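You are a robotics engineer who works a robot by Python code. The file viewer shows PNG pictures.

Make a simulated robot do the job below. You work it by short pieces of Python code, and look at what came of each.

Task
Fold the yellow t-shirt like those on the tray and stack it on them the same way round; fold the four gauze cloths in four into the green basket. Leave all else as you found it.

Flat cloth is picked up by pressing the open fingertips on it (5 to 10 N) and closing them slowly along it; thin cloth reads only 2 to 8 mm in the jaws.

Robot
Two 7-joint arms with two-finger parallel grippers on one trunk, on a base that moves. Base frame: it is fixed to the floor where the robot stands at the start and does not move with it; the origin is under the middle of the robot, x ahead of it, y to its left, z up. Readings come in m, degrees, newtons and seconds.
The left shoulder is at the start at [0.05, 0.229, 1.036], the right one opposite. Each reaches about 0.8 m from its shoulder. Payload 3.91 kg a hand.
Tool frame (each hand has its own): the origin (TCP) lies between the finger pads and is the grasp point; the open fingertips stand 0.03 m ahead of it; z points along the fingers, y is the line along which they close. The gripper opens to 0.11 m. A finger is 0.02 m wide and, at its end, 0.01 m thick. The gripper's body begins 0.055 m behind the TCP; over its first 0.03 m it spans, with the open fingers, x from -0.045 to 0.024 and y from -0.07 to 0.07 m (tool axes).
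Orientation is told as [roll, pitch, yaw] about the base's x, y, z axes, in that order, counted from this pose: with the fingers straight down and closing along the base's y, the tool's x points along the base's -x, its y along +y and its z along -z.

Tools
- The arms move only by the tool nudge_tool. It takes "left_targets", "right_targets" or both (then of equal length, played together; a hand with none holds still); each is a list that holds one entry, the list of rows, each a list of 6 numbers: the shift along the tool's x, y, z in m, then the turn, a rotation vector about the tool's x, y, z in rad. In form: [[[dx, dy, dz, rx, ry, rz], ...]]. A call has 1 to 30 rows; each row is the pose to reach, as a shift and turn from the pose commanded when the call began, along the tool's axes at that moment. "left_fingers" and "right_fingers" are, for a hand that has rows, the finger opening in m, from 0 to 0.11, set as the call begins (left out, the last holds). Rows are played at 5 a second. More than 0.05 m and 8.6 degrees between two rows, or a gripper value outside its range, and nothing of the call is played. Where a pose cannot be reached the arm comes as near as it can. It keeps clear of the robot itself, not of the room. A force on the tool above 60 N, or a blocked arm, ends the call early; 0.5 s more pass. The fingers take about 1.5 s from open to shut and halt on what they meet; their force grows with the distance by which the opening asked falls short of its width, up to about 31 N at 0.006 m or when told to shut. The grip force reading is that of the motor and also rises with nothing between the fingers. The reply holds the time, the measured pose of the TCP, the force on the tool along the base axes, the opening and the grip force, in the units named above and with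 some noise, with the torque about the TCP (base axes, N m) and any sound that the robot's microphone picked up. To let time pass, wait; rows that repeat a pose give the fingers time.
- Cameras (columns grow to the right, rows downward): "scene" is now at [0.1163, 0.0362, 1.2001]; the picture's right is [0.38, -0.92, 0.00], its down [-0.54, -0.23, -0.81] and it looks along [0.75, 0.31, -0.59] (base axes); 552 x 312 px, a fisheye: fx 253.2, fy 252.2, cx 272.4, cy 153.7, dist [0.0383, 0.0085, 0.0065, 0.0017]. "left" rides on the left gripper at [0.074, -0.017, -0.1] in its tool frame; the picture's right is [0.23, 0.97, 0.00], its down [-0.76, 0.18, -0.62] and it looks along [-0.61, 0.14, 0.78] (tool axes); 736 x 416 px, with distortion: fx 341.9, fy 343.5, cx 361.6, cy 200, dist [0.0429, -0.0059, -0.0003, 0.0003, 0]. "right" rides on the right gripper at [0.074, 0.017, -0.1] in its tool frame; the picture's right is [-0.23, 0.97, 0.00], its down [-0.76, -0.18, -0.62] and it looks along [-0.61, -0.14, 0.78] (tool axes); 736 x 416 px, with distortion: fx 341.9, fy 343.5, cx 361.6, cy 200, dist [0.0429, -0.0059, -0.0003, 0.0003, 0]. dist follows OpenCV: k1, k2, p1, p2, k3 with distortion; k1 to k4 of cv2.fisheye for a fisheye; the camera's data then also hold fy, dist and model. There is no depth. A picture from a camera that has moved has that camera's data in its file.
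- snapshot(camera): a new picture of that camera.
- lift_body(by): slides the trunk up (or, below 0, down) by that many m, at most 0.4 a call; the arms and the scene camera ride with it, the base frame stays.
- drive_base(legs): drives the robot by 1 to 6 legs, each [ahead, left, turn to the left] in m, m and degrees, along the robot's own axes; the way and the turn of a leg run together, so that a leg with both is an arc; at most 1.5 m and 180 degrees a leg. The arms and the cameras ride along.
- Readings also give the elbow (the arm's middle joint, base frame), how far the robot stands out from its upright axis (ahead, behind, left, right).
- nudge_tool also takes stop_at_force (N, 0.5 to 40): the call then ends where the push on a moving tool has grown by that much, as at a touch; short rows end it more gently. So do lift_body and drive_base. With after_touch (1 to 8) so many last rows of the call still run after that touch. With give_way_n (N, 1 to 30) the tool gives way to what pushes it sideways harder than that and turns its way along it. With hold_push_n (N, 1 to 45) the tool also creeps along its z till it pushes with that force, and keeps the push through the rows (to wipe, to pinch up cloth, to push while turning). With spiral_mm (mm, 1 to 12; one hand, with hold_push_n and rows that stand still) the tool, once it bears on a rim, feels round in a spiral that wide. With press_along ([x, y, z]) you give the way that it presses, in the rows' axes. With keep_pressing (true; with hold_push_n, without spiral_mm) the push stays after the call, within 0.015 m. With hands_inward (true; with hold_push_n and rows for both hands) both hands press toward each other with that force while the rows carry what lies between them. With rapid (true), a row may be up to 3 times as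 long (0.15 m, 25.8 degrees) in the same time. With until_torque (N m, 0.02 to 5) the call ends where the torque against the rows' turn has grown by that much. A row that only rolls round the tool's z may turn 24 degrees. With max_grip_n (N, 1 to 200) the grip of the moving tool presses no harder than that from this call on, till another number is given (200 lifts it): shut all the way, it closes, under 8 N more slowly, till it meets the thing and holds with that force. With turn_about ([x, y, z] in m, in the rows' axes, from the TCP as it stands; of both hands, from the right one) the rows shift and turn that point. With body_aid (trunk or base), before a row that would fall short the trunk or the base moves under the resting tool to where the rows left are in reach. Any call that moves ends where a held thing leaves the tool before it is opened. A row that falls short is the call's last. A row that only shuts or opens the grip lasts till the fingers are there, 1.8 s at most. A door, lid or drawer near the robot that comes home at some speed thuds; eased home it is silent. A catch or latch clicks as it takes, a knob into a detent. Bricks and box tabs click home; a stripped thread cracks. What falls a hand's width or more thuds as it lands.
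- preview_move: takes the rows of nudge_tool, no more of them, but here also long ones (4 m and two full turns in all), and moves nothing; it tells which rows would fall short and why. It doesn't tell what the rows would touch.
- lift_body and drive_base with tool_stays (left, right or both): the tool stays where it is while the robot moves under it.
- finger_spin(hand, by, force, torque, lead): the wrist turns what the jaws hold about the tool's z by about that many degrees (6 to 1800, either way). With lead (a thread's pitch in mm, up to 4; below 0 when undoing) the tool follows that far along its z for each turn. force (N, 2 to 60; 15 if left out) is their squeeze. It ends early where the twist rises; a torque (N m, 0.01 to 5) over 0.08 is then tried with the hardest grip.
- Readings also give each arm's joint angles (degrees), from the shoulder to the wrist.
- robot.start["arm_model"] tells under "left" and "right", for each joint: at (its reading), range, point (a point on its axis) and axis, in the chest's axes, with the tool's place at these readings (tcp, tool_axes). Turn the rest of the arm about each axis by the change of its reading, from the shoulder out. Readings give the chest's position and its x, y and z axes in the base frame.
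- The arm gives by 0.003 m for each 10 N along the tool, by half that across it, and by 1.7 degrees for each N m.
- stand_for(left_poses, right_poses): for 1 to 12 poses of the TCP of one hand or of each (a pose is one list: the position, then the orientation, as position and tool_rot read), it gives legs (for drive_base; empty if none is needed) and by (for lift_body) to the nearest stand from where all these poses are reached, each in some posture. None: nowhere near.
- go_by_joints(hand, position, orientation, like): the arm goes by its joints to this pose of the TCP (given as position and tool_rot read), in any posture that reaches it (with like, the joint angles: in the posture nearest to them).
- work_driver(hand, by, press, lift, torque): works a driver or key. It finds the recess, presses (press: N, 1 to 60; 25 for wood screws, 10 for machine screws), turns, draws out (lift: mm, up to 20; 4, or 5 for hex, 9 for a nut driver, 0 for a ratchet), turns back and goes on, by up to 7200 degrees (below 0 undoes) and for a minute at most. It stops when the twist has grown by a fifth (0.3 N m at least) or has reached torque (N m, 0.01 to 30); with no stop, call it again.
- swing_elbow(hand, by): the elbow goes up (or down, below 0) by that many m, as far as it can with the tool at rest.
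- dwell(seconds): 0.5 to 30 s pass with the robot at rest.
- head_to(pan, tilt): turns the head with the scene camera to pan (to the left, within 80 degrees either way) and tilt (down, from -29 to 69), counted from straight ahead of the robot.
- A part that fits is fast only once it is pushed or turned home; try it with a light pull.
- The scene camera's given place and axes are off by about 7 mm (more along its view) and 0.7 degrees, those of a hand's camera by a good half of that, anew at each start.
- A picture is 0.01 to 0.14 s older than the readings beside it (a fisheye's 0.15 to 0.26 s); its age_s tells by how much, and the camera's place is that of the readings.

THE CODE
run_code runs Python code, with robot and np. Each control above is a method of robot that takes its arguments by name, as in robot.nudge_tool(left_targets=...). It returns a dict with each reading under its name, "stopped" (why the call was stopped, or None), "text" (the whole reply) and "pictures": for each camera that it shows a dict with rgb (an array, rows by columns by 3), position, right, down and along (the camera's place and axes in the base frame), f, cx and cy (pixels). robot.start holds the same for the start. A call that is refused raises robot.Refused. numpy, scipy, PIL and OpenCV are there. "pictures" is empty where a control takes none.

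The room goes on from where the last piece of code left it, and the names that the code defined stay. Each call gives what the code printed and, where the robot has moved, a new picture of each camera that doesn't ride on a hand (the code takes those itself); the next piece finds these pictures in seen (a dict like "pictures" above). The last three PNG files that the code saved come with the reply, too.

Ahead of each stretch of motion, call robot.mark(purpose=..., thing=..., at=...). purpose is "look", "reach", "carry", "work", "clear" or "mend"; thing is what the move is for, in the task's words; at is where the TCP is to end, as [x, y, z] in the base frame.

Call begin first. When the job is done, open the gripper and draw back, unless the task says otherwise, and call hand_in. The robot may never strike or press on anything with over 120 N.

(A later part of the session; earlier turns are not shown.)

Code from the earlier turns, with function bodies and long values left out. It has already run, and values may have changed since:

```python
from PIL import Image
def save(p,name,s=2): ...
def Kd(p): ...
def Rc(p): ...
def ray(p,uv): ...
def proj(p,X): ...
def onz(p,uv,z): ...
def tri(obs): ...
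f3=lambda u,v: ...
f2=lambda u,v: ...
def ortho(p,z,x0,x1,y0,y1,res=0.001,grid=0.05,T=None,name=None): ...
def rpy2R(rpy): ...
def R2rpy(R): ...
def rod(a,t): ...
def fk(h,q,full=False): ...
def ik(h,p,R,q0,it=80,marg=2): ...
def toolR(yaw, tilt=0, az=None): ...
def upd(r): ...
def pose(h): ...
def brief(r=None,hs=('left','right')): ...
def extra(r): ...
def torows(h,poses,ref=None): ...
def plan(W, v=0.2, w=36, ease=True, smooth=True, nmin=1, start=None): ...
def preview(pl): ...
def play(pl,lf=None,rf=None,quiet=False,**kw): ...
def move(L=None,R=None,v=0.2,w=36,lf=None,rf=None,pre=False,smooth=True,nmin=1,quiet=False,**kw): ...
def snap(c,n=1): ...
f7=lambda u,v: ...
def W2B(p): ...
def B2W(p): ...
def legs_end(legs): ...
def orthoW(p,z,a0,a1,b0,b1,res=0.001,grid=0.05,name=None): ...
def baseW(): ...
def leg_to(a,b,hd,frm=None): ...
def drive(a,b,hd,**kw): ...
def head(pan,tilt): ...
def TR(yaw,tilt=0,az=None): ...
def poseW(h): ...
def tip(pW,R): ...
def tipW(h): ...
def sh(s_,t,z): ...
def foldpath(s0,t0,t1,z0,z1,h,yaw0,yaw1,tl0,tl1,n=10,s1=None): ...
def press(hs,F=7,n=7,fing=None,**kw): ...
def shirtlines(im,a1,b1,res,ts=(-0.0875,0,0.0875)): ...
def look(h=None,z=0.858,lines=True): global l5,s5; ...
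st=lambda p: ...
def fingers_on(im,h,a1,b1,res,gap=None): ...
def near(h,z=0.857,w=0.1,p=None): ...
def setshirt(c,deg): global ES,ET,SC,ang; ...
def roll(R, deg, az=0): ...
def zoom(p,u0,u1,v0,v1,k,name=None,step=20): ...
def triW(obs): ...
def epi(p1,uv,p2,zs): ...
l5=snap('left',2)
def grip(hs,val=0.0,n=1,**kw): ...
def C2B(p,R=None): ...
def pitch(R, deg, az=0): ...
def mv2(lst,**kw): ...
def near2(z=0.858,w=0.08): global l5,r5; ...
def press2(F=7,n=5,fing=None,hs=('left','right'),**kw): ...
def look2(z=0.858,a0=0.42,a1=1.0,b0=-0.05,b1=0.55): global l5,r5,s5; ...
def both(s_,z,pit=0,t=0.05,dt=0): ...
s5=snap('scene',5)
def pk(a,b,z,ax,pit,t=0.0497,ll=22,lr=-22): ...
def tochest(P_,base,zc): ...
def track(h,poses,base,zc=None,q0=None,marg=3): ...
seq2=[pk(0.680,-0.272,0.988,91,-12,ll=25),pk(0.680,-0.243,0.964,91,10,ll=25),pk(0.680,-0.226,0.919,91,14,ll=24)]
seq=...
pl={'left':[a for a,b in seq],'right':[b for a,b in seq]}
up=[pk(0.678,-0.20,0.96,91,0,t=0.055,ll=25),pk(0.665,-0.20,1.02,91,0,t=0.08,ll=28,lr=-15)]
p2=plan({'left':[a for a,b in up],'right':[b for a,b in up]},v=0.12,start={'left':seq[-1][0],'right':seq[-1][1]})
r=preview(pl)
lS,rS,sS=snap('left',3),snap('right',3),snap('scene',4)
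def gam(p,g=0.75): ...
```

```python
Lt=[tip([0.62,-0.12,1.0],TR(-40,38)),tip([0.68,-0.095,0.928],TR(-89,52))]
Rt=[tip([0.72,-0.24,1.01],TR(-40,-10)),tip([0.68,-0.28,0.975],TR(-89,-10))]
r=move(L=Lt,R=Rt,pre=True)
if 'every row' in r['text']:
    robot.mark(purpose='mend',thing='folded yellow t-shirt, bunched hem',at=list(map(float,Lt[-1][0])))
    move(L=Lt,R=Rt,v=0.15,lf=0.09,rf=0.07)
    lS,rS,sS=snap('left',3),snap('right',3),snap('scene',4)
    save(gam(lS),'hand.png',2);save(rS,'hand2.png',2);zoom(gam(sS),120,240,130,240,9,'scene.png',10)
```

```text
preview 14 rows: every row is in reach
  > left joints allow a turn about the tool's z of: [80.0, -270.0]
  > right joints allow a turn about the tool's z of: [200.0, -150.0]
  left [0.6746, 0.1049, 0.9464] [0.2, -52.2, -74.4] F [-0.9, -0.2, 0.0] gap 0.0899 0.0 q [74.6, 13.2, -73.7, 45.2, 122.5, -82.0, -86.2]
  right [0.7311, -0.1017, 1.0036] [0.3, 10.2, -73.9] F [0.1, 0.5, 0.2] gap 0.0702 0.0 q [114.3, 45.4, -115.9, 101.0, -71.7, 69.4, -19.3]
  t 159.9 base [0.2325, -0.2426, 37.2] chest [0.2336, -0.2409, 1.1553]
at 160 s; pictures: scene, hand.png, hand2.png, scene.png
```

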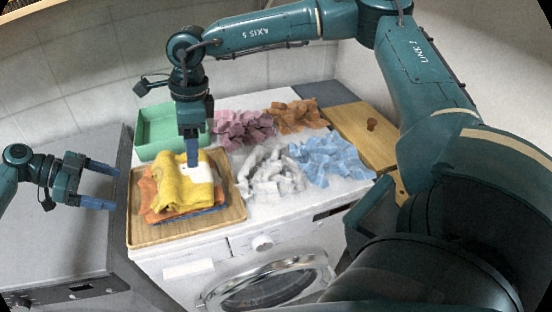

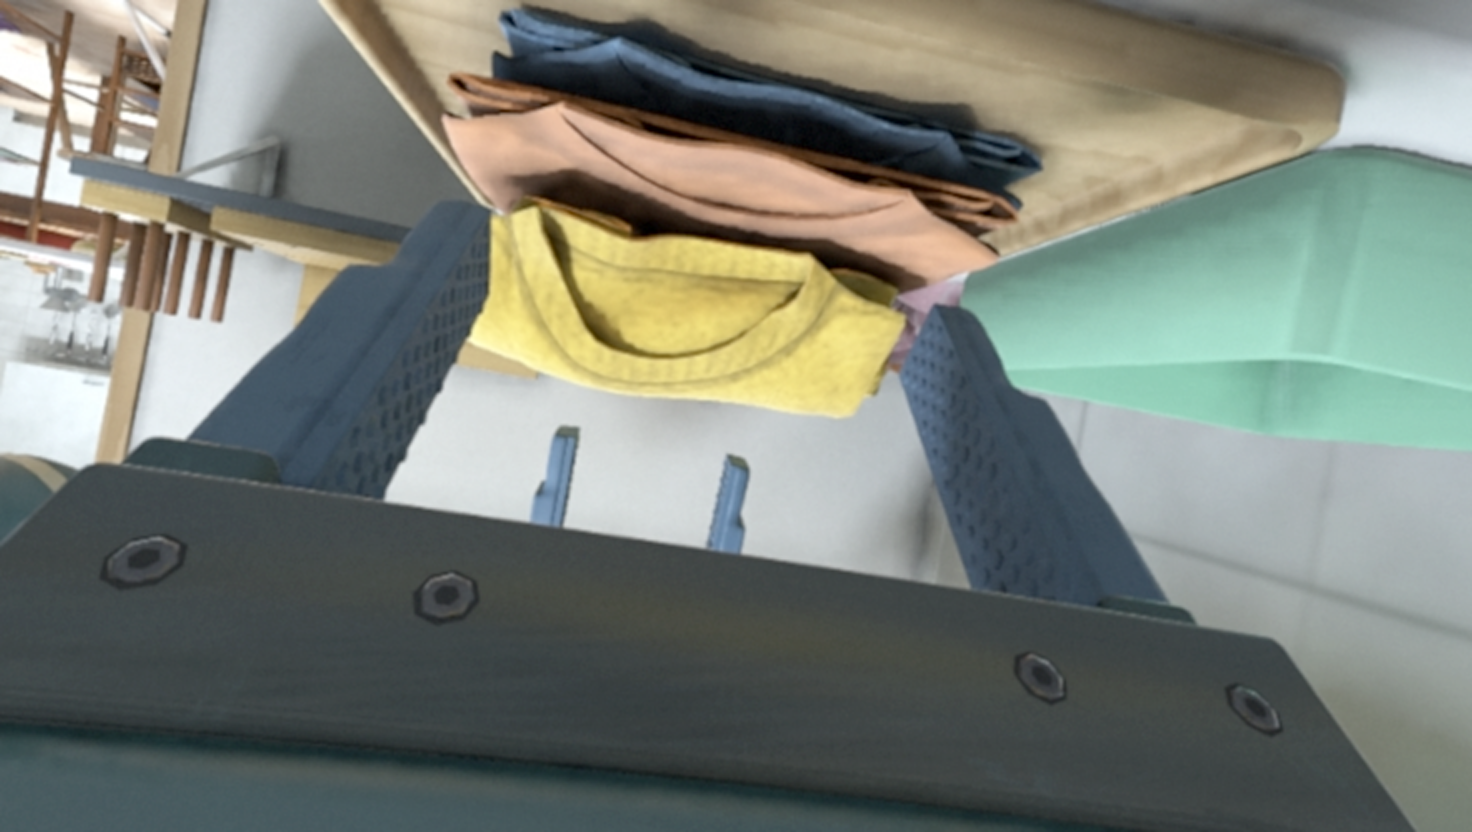

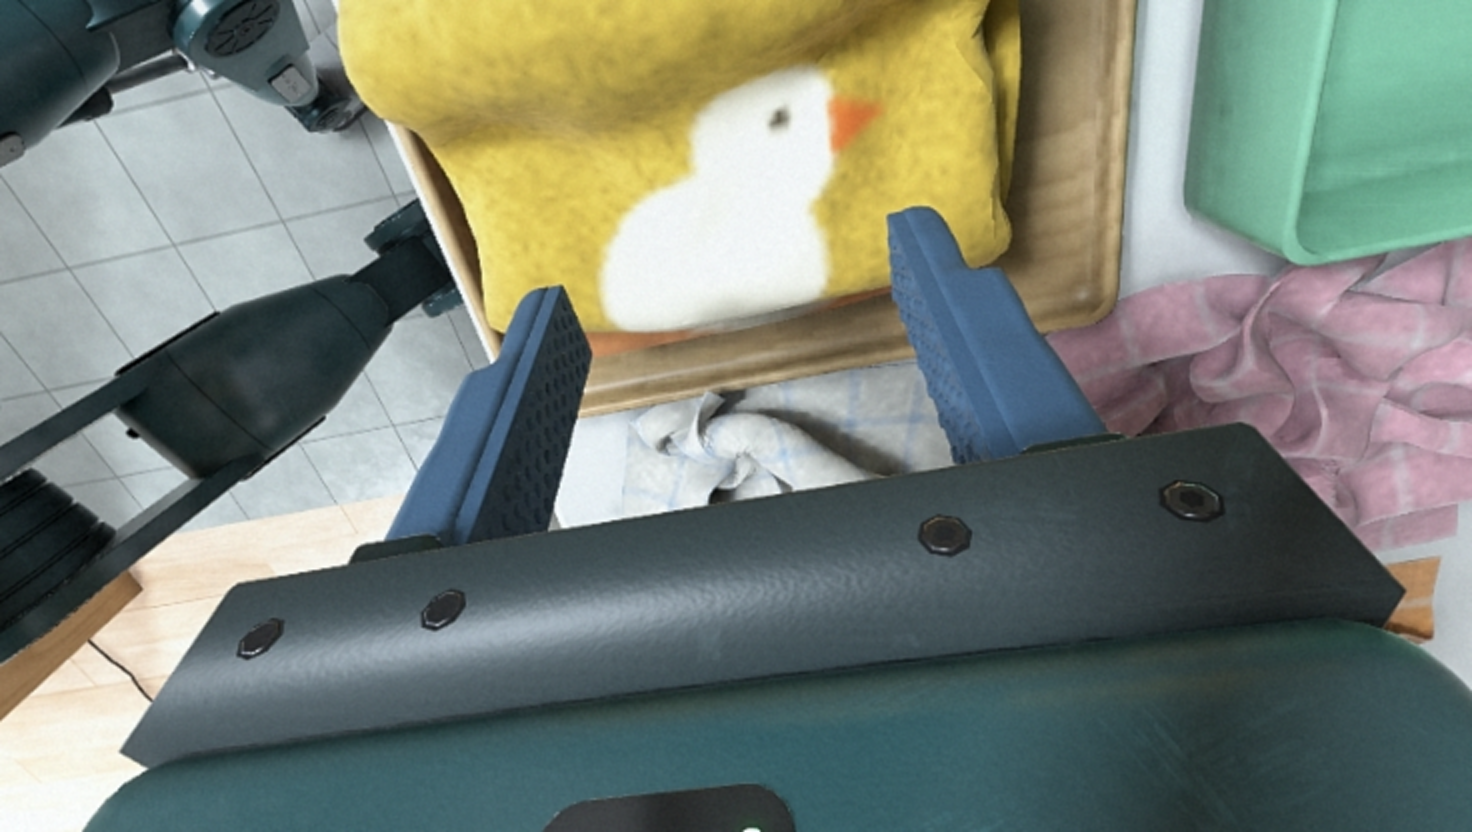

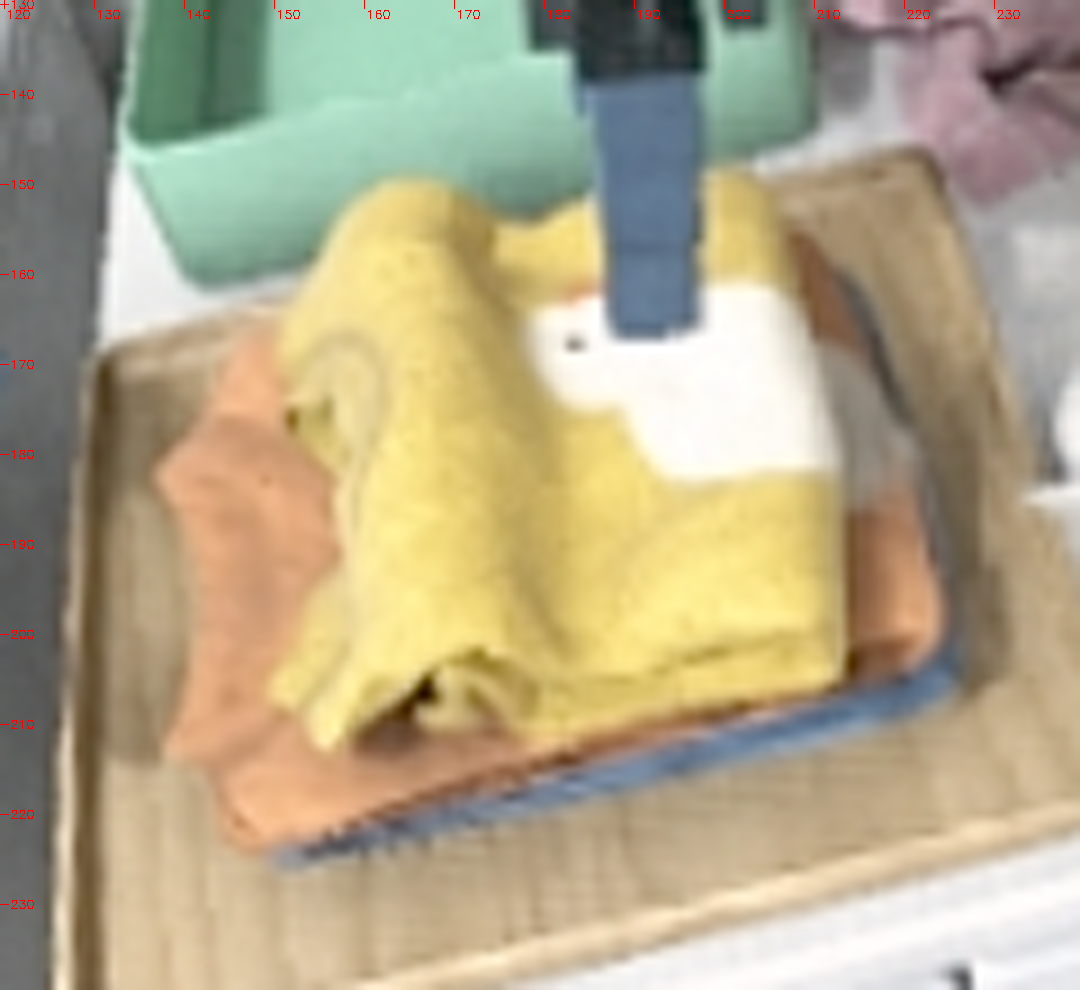

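```python
lS=snap('left',8)
im=zoom(gam(lS,0.45),220,480,60,220,6,None,20);Image.fromarray(im).save('hand.png')
print(B2W(lS['position']))
def onb(p,uv,b):
    v=B2W(ray(p,uv));o=B2W(p['position']);t=(b-o[1])/v[:,1];return o+v*t[:,None]
print('hump top',onb(lS,[(260,186),(330,199),(420,208)],-0.212))
print('back collar edge',onb(lS,[(265,103),(335,118),(405,128)],-0.178))
print('shadow edge',onb(lS,[(335,110)],-0.18), 'orange neck',onb(lS,[(360,108)],-0.178))
print('near hem',onb(lS,[(262,99),(315,116)],-0.19),'far hem',onb(lS,[(418,134),(447,146)],-0.2))
```

```text
[0.6593 0.0533 0.9492]
hump top [[ 0.6245 -0.212   0.9527]
 [ 0.6775 -0.212   0.953 ]
 [ 0.7502 -0.212   0.9475]]
back collar edge [[ 0.6231 -0.178   0.8991]
 [ 0.669  -0.178   0.8987]
 [ 0.7176 -0.178   0.8953]]
shadow edge [[ 0.6681 -0.18    0.8931]] orange neck [[ 0.6843 -0.178   0.8886]]
near hem [[ 0.6188 -0.19    0.8943]
 [ 0.6556 -0.19    0.8978]] far hem [[ 0.734  -0.2     0.8925]
 [ 0.7585 -0.2     0.8968]]
at 160 s; pictures: hand.png
```

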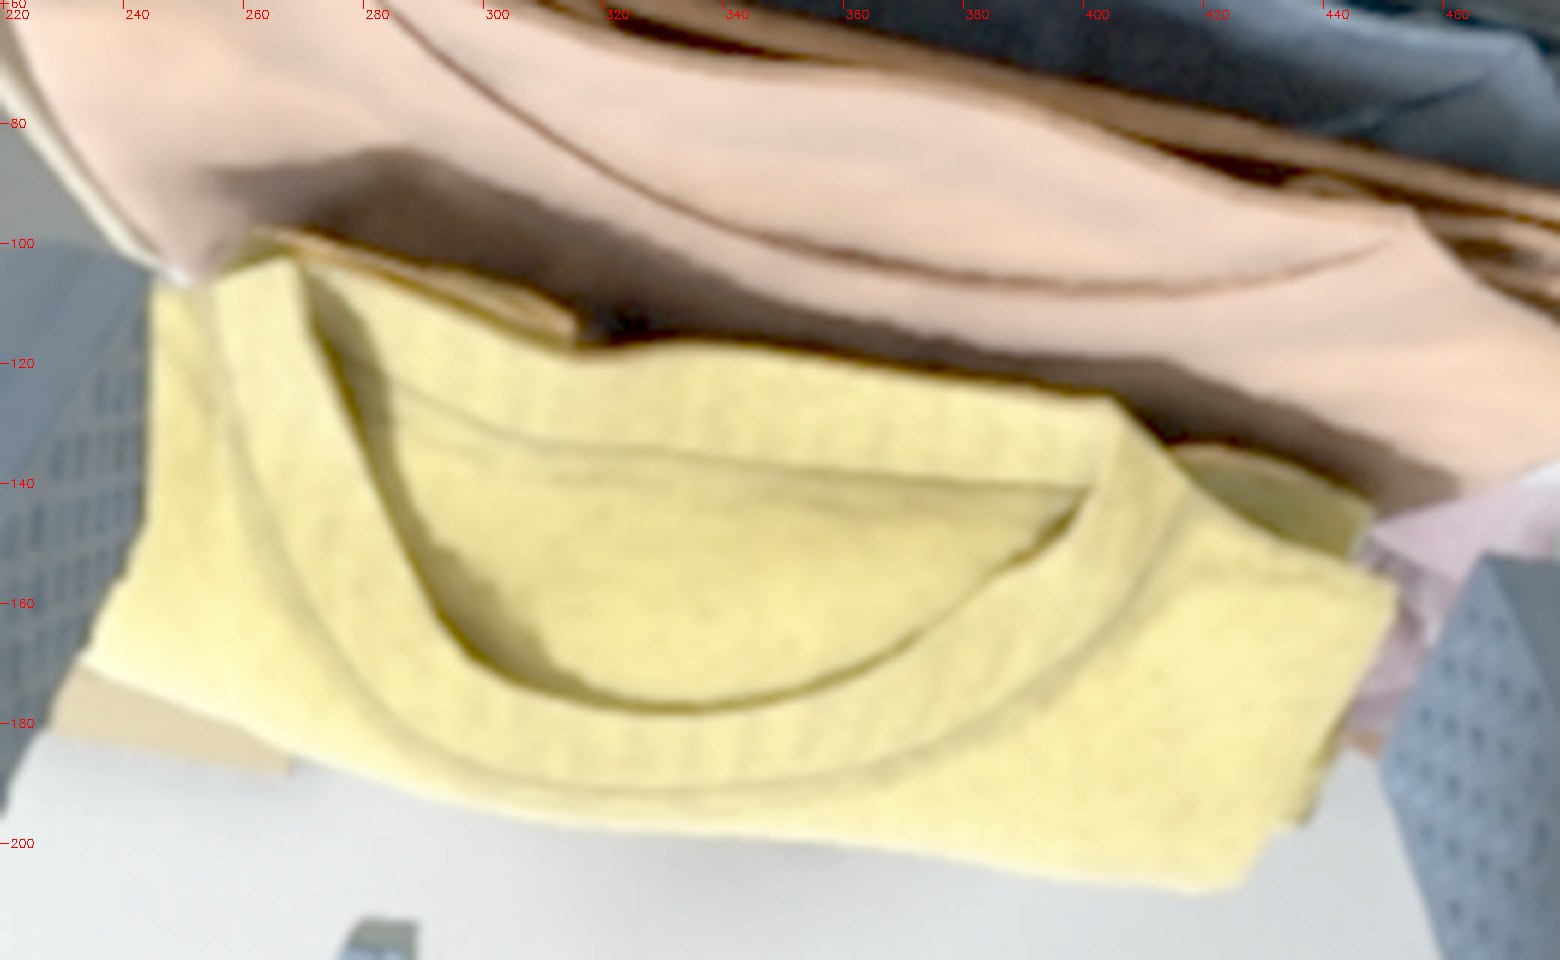

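```python
RQ=lambda pit:pitch(TR(1,0),pit,91)
Lt=[tip([0.66,-0.03,0.96],TR(-80,48)),tip([0.60,0.04,1.0],TR(-70,42))]
Rt=[tip([0.68,-0.295,0.965],pitch(TR(-45,-4),10,91)),tip([0.68,-0.291,0.945],RQ(20))]
nxt=[tip([0.68,-0.289,0.913],RQ(20)),tip([0.68,-0.24,1.0],RQ(25)),tip([0.68,-0.14,1.07],RQ(30)),tip([0.68,-0.22,1.0],RQ(40)),tip([0.68,-0.29,0.92],RQ(45))]
r=move(R=Rt+nxt,pre=True)
if 'every row' in r['text']:
    robot.mark(purpose='mend',thing='folded yellow t-shirt, by its fold',at=list(map(float,nxt[0][0])))
    move(L=Lt,R=Rt,v=0.15,lf=0.04,rf=0.05)
    r5=snap('right',2);save(r5,'hand.png',1.5)
    Image.fromarray(near('right',0.915,0.1,r5)).save('o.png')
```

```text
preview 26 rows: every row is in reach
  > left joints allow a turn about the tool's z of: [110.0, -250.0]
  > right joints allow a turn about the tool's z of: [290.0, -60.0]
  left [0.5584, 0.2078, 1.0232] [0.0, -41.9, -55.1] F [-0.2, 0.0, 0.1] gap 0.0403 0.0 q [81.3, 45.7, -75.0, 81.1, 118.4, -75.6, -60.4]
  right [0.734, -0.1171, 0.9731] [19.9, 0.3, 15.6] F [0.6, -0.1, -0.2] gap 0.0502 0.1 q [103.4, 55.5, -108.0, 105.3, -76.7, 62.9, -112.4]
  t 163.1 base [0.2325, -0.2426, 37.2] chest [0.2336, -0.241, 1.1565]
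at 163 s; pictures: scene, hand.png, o.png
```

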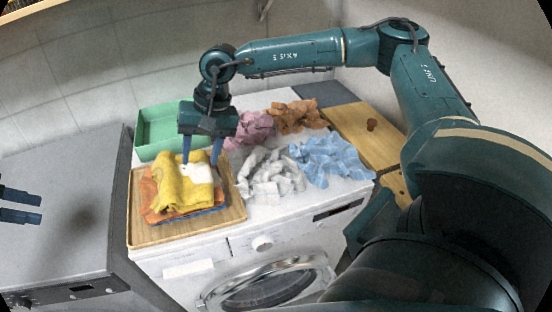

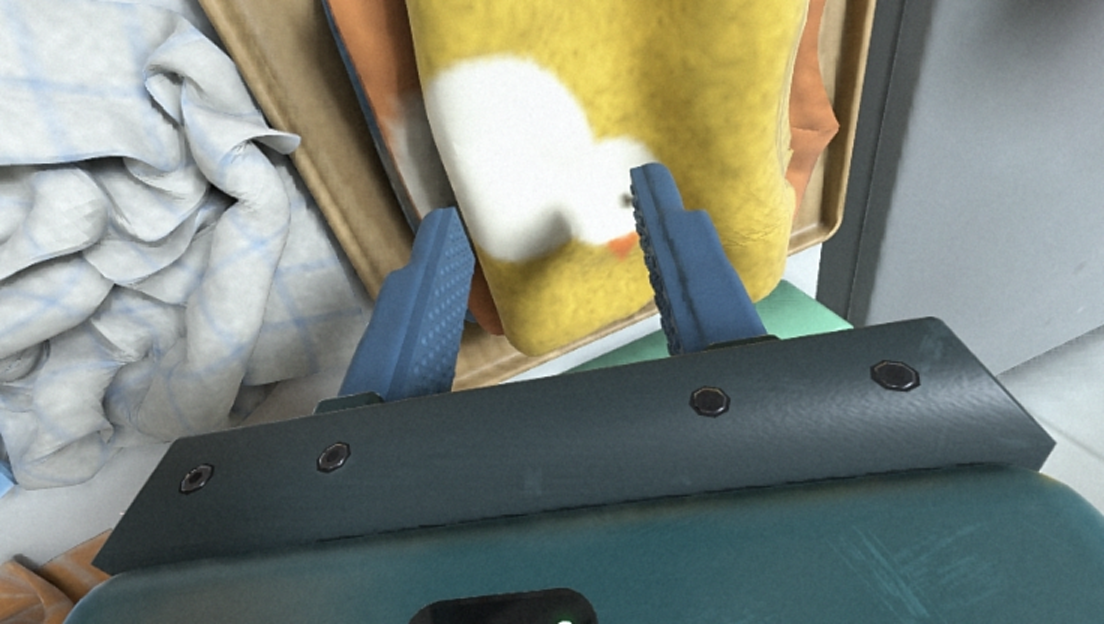

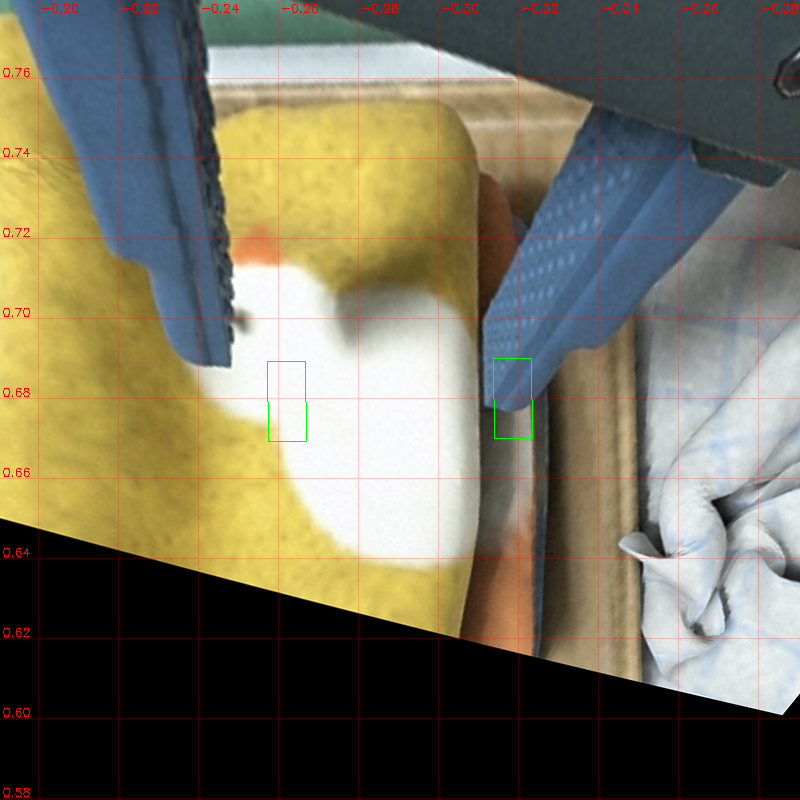

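```python
move(R=[tip([0.678,-0.2915,0.911],RQ(20))],v=0.05,stop_at_force=3)
print(tipW('right'))
t=tipW('right')
pl={'right':[tip(t+[0,0.001*k,-0.0008*k],RQ(20)) for k in range(1,6)]}
play(pl,rf=0.0,max_grip_n=200)
r5=snap('right',2);save(r5,'hand.png',1.5)
```

```text
> right joints allow a turn about the tool's z of: [290.0, -60.0]
  right [0.7325, -0.1186, 0.9395] [19.8, -0.2, 15.6] F [0.4, 0.1, -0.2] gap 0.0502 0.0 q [100.8, 55.2, -110.9, 105.7, -79.9, 58.2, -112.1]
  t 165.0 base [0.2325, -0.2426, 37.2] chest [0.2336, -0.241, 1.1567]
[ 0.6779 -0.2916  0.9113]
  > right joints allow a turn about the tool's z of: [290.0, -60.0]
  right [0.732, -0.1145, 0.9356] [20.3, 0.0, 16.0] F [0.1, -0.4, 0.4] gap 0.0049 10.5 q [99.9, 54.5, -110.6, 105.0, -79.6, 57.5, -112.7]
  t 166.3 base [0.2325, -0.2426, 37.2] chest [0.2336, -0.2411, 1.1567]
at 166 s; pictures: scene, hand.png
```

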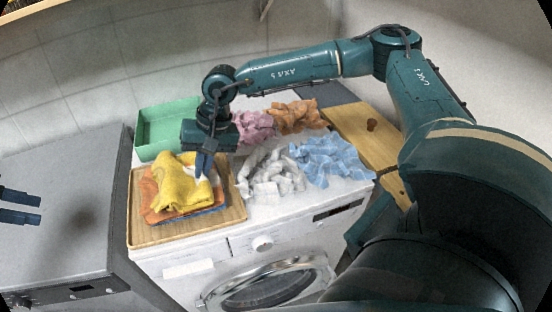

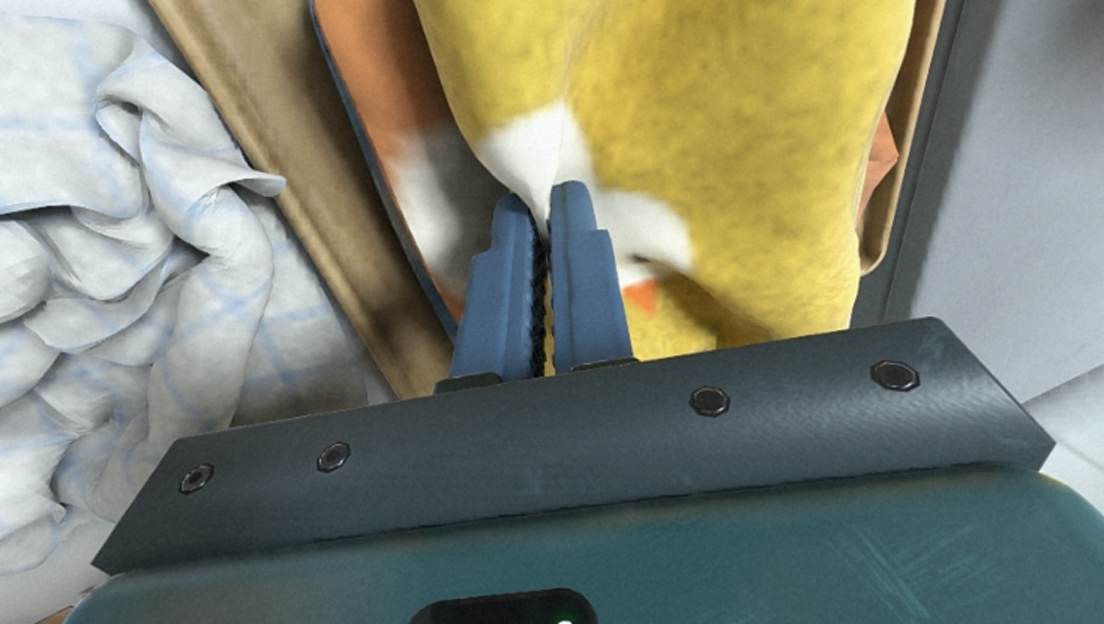

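```python
robot.mark(purpose='mend',thing='folded yellow t-shirt, lay it flat on the stack',at=list(map(float,tip([0.68,-0.29,0.92],RQ(35))[0])))
move(R=[tip([0.679,-0.275,0.96],RQ(20)),tip([0.68,-0.225,1.03],RQ(18)),tip([0.68,-0.16,1.085],RQ(15))],v=0.09)
def look3():
    global s5,l5,r5
    s5=snap('scene',3);l5=snap('left',2);r5=snap('right')
    Image.fromarray(np.hstack([l5['rgb'][::-1,::-1],r5['rgb']])).save('hands.png')
    zoom(s5,80,280,70,260,5,'scene.png',20);print(tipW('left'),tipW('right'))
look3()
```

```text
> right joints allow a turn about the tool's z of: [300.0, -70.0]
  right [0.7002, 0.0122, 1.1137] [15.0, -0.1, 15.9] F [0.1, 0.3, -1.1] gap 0.0041 30.7 q [113.8, 27.5, -100.4, 81.6, -65.4, 79.5, -105.9]
  t 169.6 base [0.2325, -0.2426, 37.2] chest [0.2334, -0.2408, 1.1581]
[0.6    0.0394 1.0005] [ 0.68   -0.1593  1.0847]
at 170 s; pictures: scene, hands.png, scene.png
```

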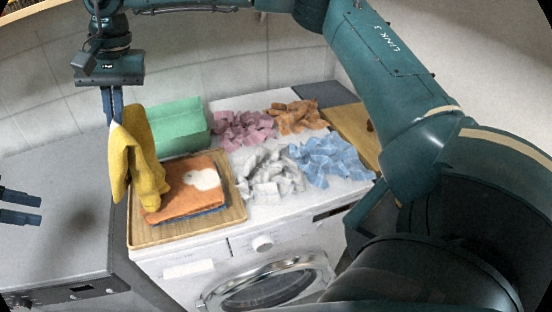

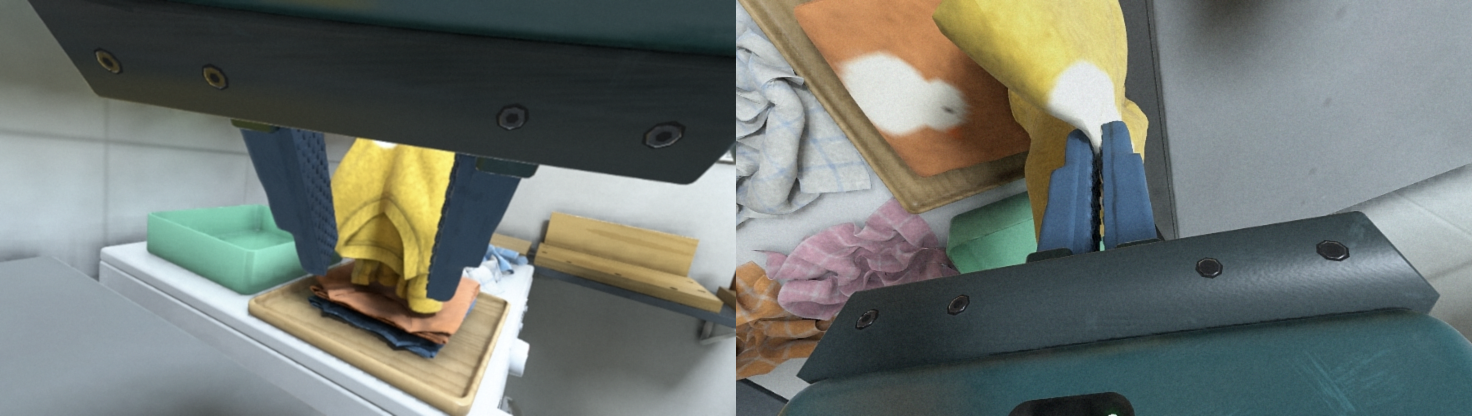

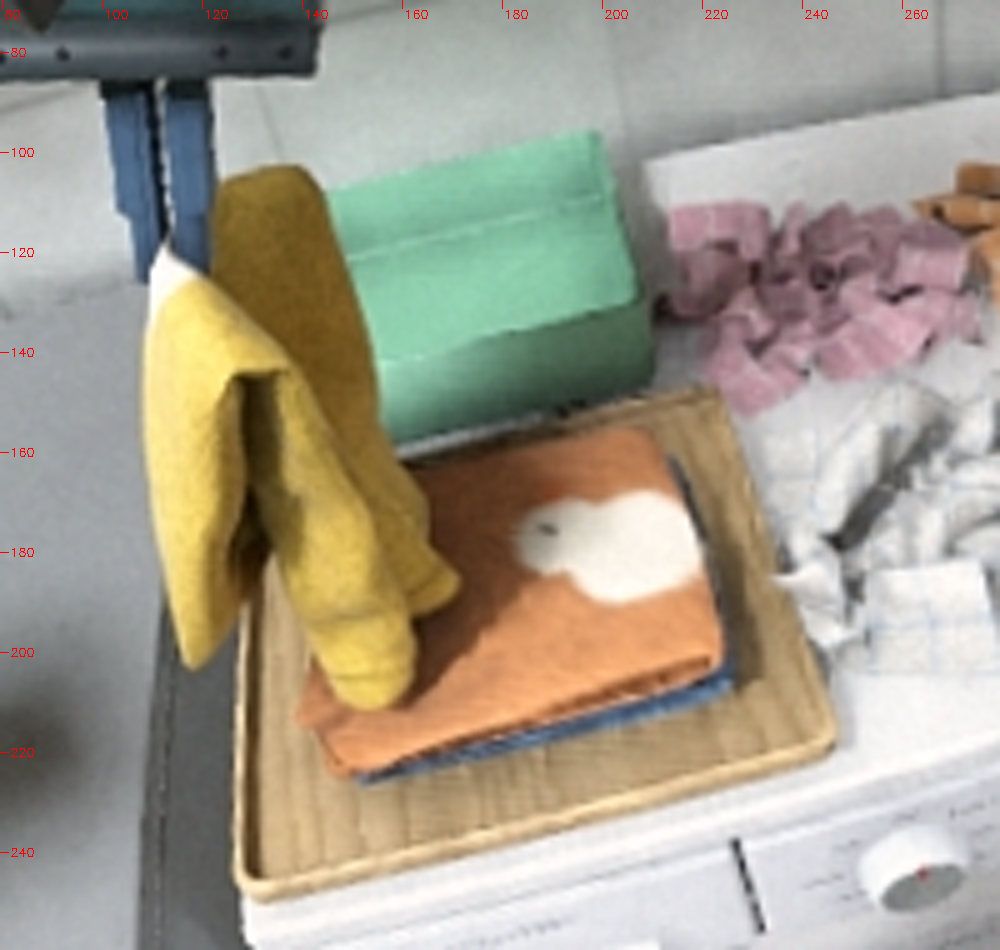

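```python
l5=snap('left',5)
q=dict(l5);q['rgb']=l5['rgb'][::-1,::-1]
zoom(q,290,500,120,370,5,'hand.png',20)
fl=lambda u,v:(735-u,415-v)
print('hem near',triW([(l5,fl(425,312)),(s5,(154,211))]))
print('collar near',triW([(l5,fl(412,280)),(s5,(118,203))]))
print(onb(l5,[fl(352,280),fl(385,290),fl(425,312),fl(335,255),fl(412,280)],-0.16))
```

```text
hem near (array([ 0.6337, -0.1687,  0.8899]), [0.0033, 0.0033])
collar near (array([ 0.6319, -0.1073,  0.9419]), [0.0037, 0.0037])
[[ 0.7259 -0.16    0.9009]
 [ 0.6824 -0.16    0.9035]
 [ 0.6336 -0.16    0.8962]
 [ 0.7542 -0.16    0.9232]
 [ 0.6537 -0.16    0.9246]]
at 171 s; pictures: hand.png
```

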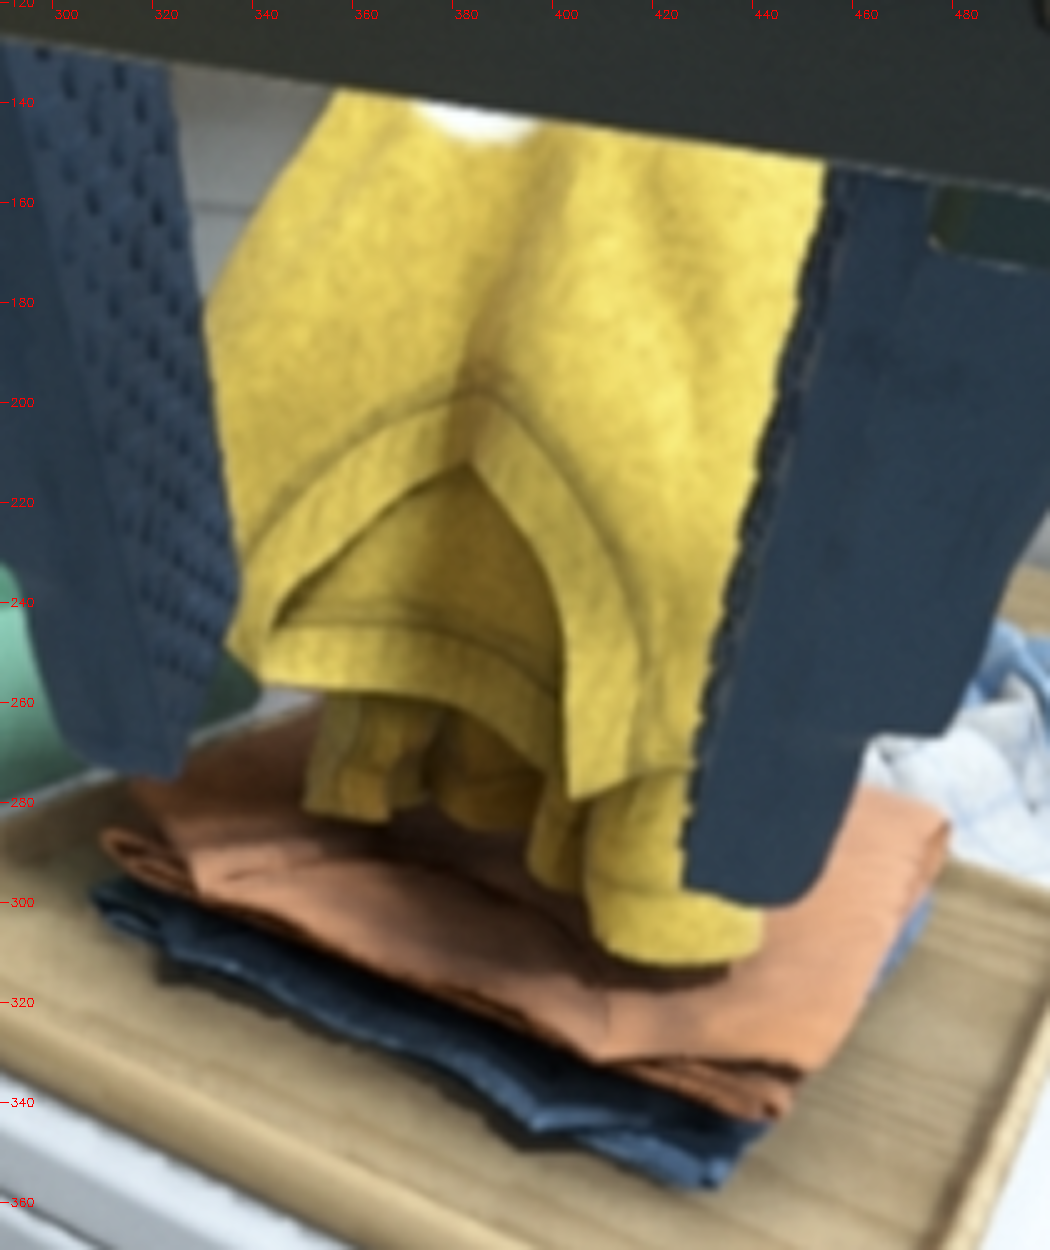

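```python
move(R=[tip([0.68,-0.15,1.098],RQ(18)),tip([0.68,-0.095,1.098],RQ(24)),tip([0.68,-0.10,1.08],RQ(28)),tip([0.68,-0.18,1.045],RQ(34)),tip([0.68,-0.25,0.985],RQ(38))],v=0.08)
look3()
```

```text
> right joints allow a turn about the tool's z of: [310.0, -50.0]
  right [0.726, -0.0861, 1.0087] [37.8, 0.3, 15.8] F [0.1, -0.2, -0.7] gap 0.0041 30.5 q [98.8, 59.7, -100.4, 106.4, -69.1, 51.8, -118.7]
  t 175.3 base [0.2325, -0.2426, 37.2] chest [0.2334, -0.2411, 1.1548]
[0.6    0.0394 1.0005] [ 0.6795 -0.2503  0.985 ]
at 175 s; pictures: scene, hands.png, scene.png
```

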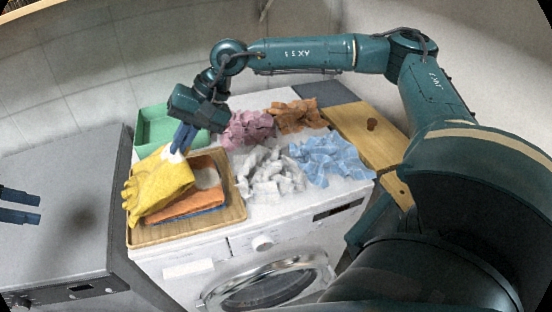

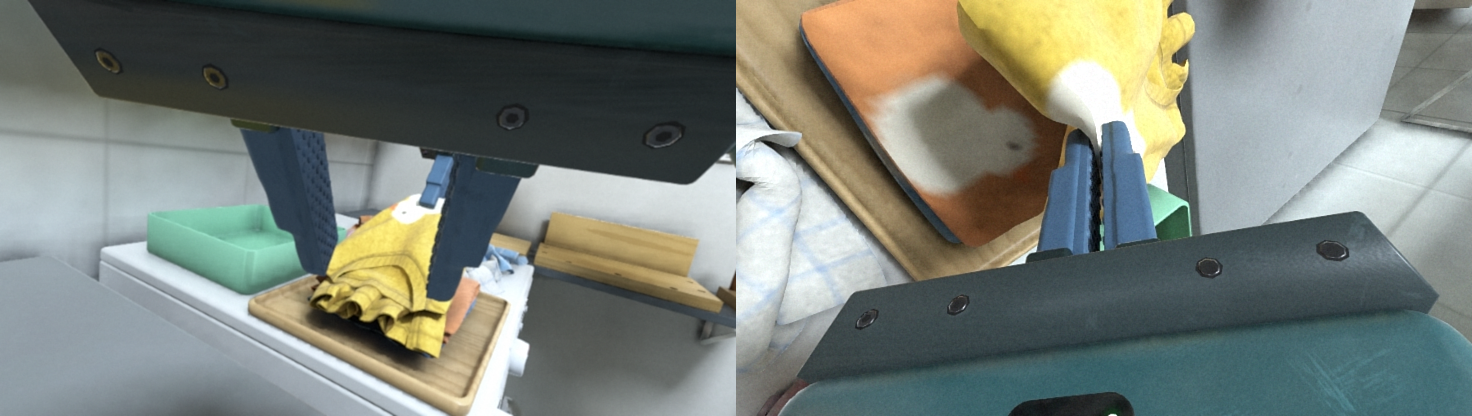

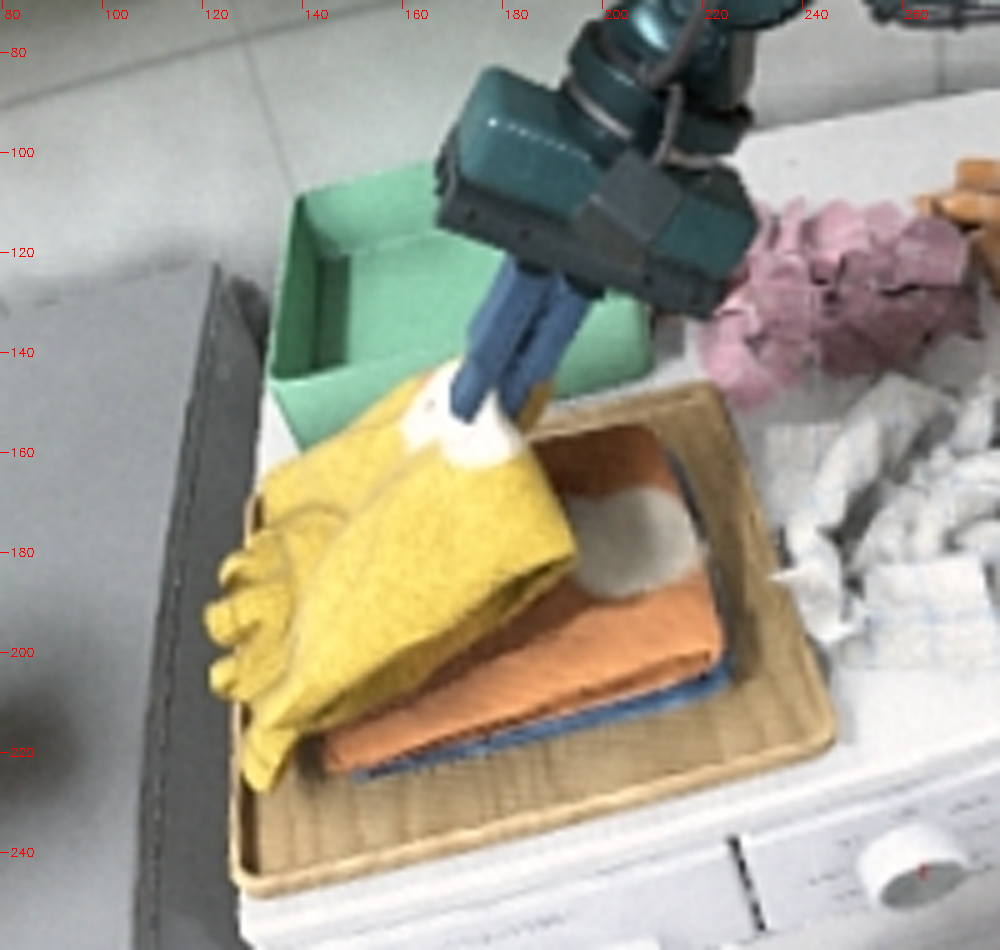

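```python
move(R=[tip([0.68,-0.295,0.955],RQ(36)),tip([0.68,-0.307,0.925],RQ(28))],v=0.06)
look3()
l5=snap('left',4);q=dict(l5);q['rgb']=l5['rgb'][::-1,::-1];zoom(q,270,520,170,370,5,'hand.png',20)
```

```text
> right joints allow a turn about the tool's z of: [300.0, -50.0]
  right [0.7396, -0.1367, 0.9508] [28.2, -0.3, 16.0] F [0.1, 0.0, -0.4] gap 0.0041 30.8 q [96.9, 63.4, -105.6, 107.7, -76.2, 54.8, -120.2]
  t 177.3 base [0.2325, -0.2426, 37.2] chest [0.2335, -0.2409, 1.1565]
[0.6    0.0394 1.0005] [ 0.68   -0.3069  0.9244]
at 177 s; pictures: scene, hands.png, scene.png, hand.png
```

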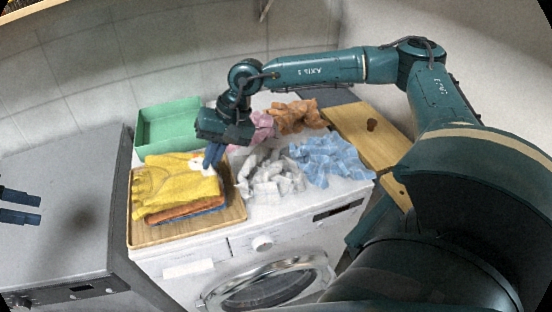

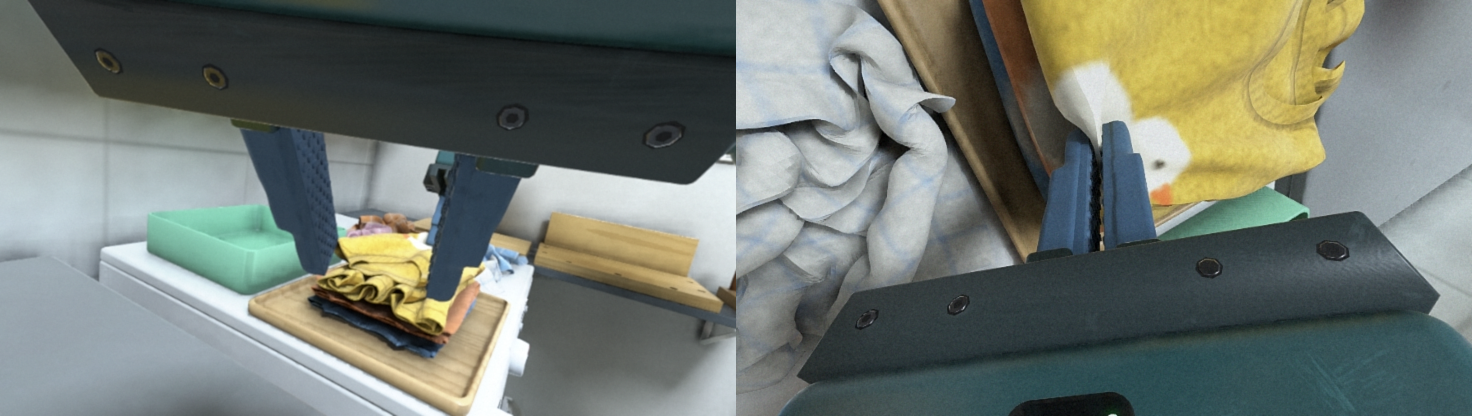

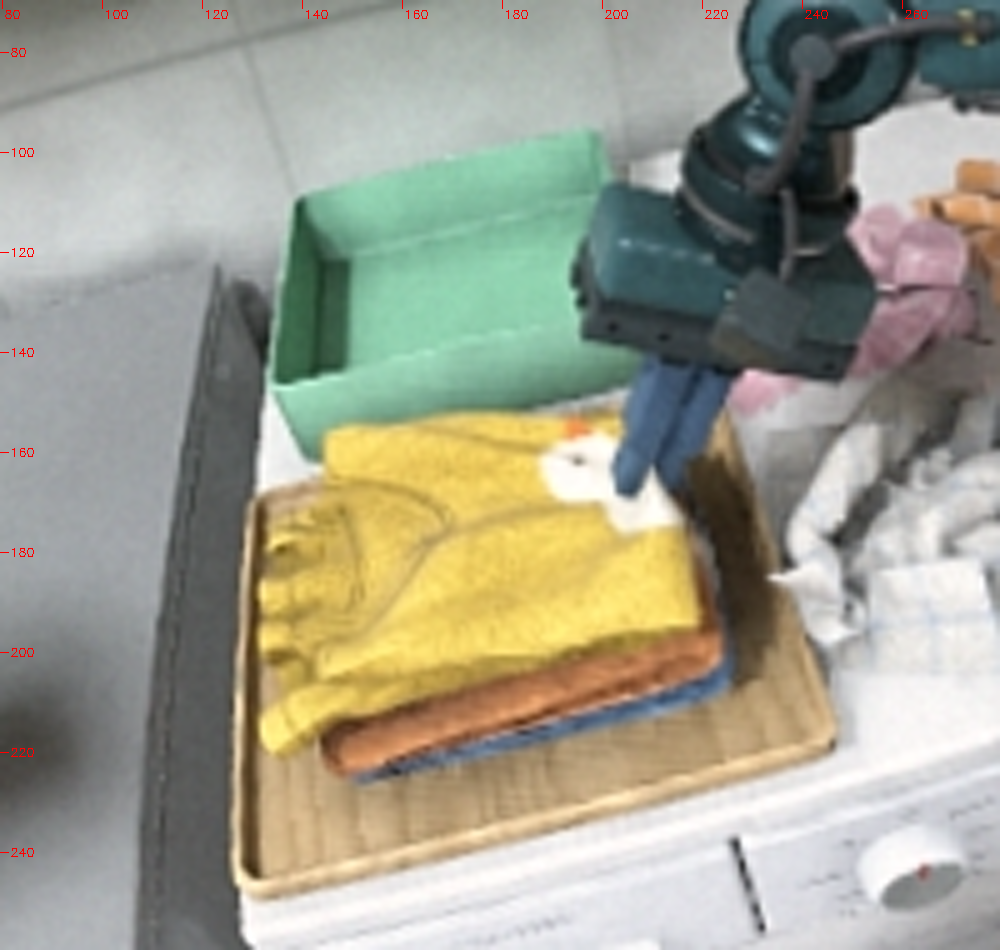

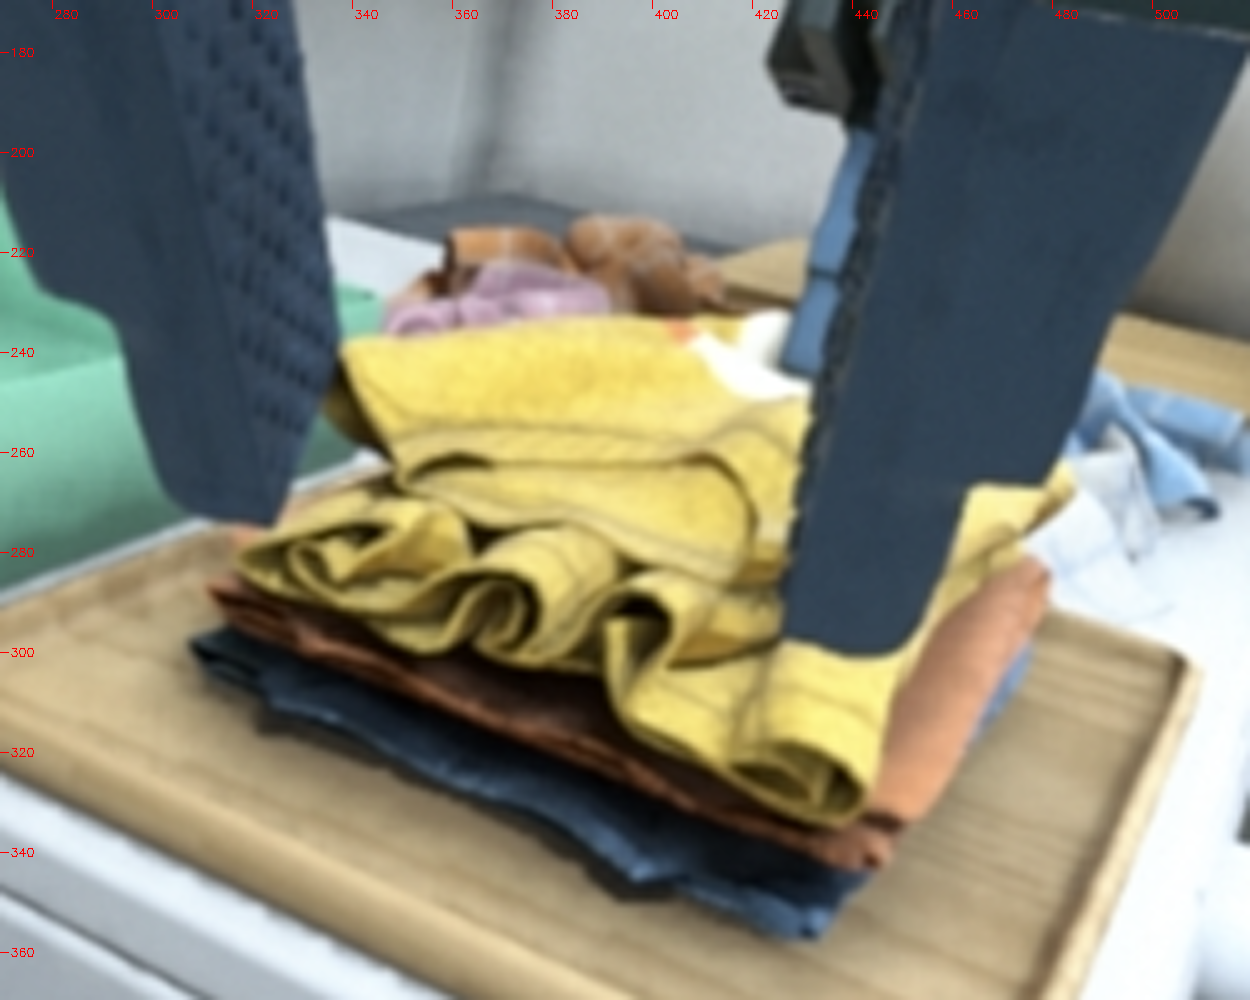

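```python
p0=pose('right')
pts=[tip([0.68,-0.318,0.935],RQ(28)),tip([0.675,-0.30,0.99],RQ(15)),tip([0.67,-0.24,1.05],RQ(0))]
robot.mark(purpose='clear',thing='folded yellow t-shirt',at=list(map(float,pts[-1][0])))
pl=plan({'right':pts},v=0.12);pl['right']=[p0,p0]+pl['right']
play(pl,rf=0.045)
look3()
l5=snap('left',4);q=dict(l5);q['rgb']=l5['rgb'][::-1,::-1];zoom(q,270,520,170,370,5,'hand.png',20)
r5=snap('right',3)
Image.fromarray(np.hstack([orthoW(p,0.92,0.54,0.84,-0.37,-0.07,0.0004,0.02) for p in(s5,r5)])).save('o.png')
```

```text
> right joints allow a turn about the tool's z of: [290.0, -70.0]
  right [0.7095, -0.0604, 1.0806] [0.0, 0.2, 15.4] F [0.2, 0.3, 0.2] gap 0.0449 0.0 q [114.2, 32.5, -103.6, 89.5, -69.5, 90.2, -103.5]
  t 180.9 base [0.2325, -0.2427, 37.2] chest [0.2334, -0.2411, 1.1556]
[0.6001 0.0392 1.0006] [ 0.6704 -0.2396  1.0506]
at 181 s; pictures: scene, scene.png, hand.png, o.png
```

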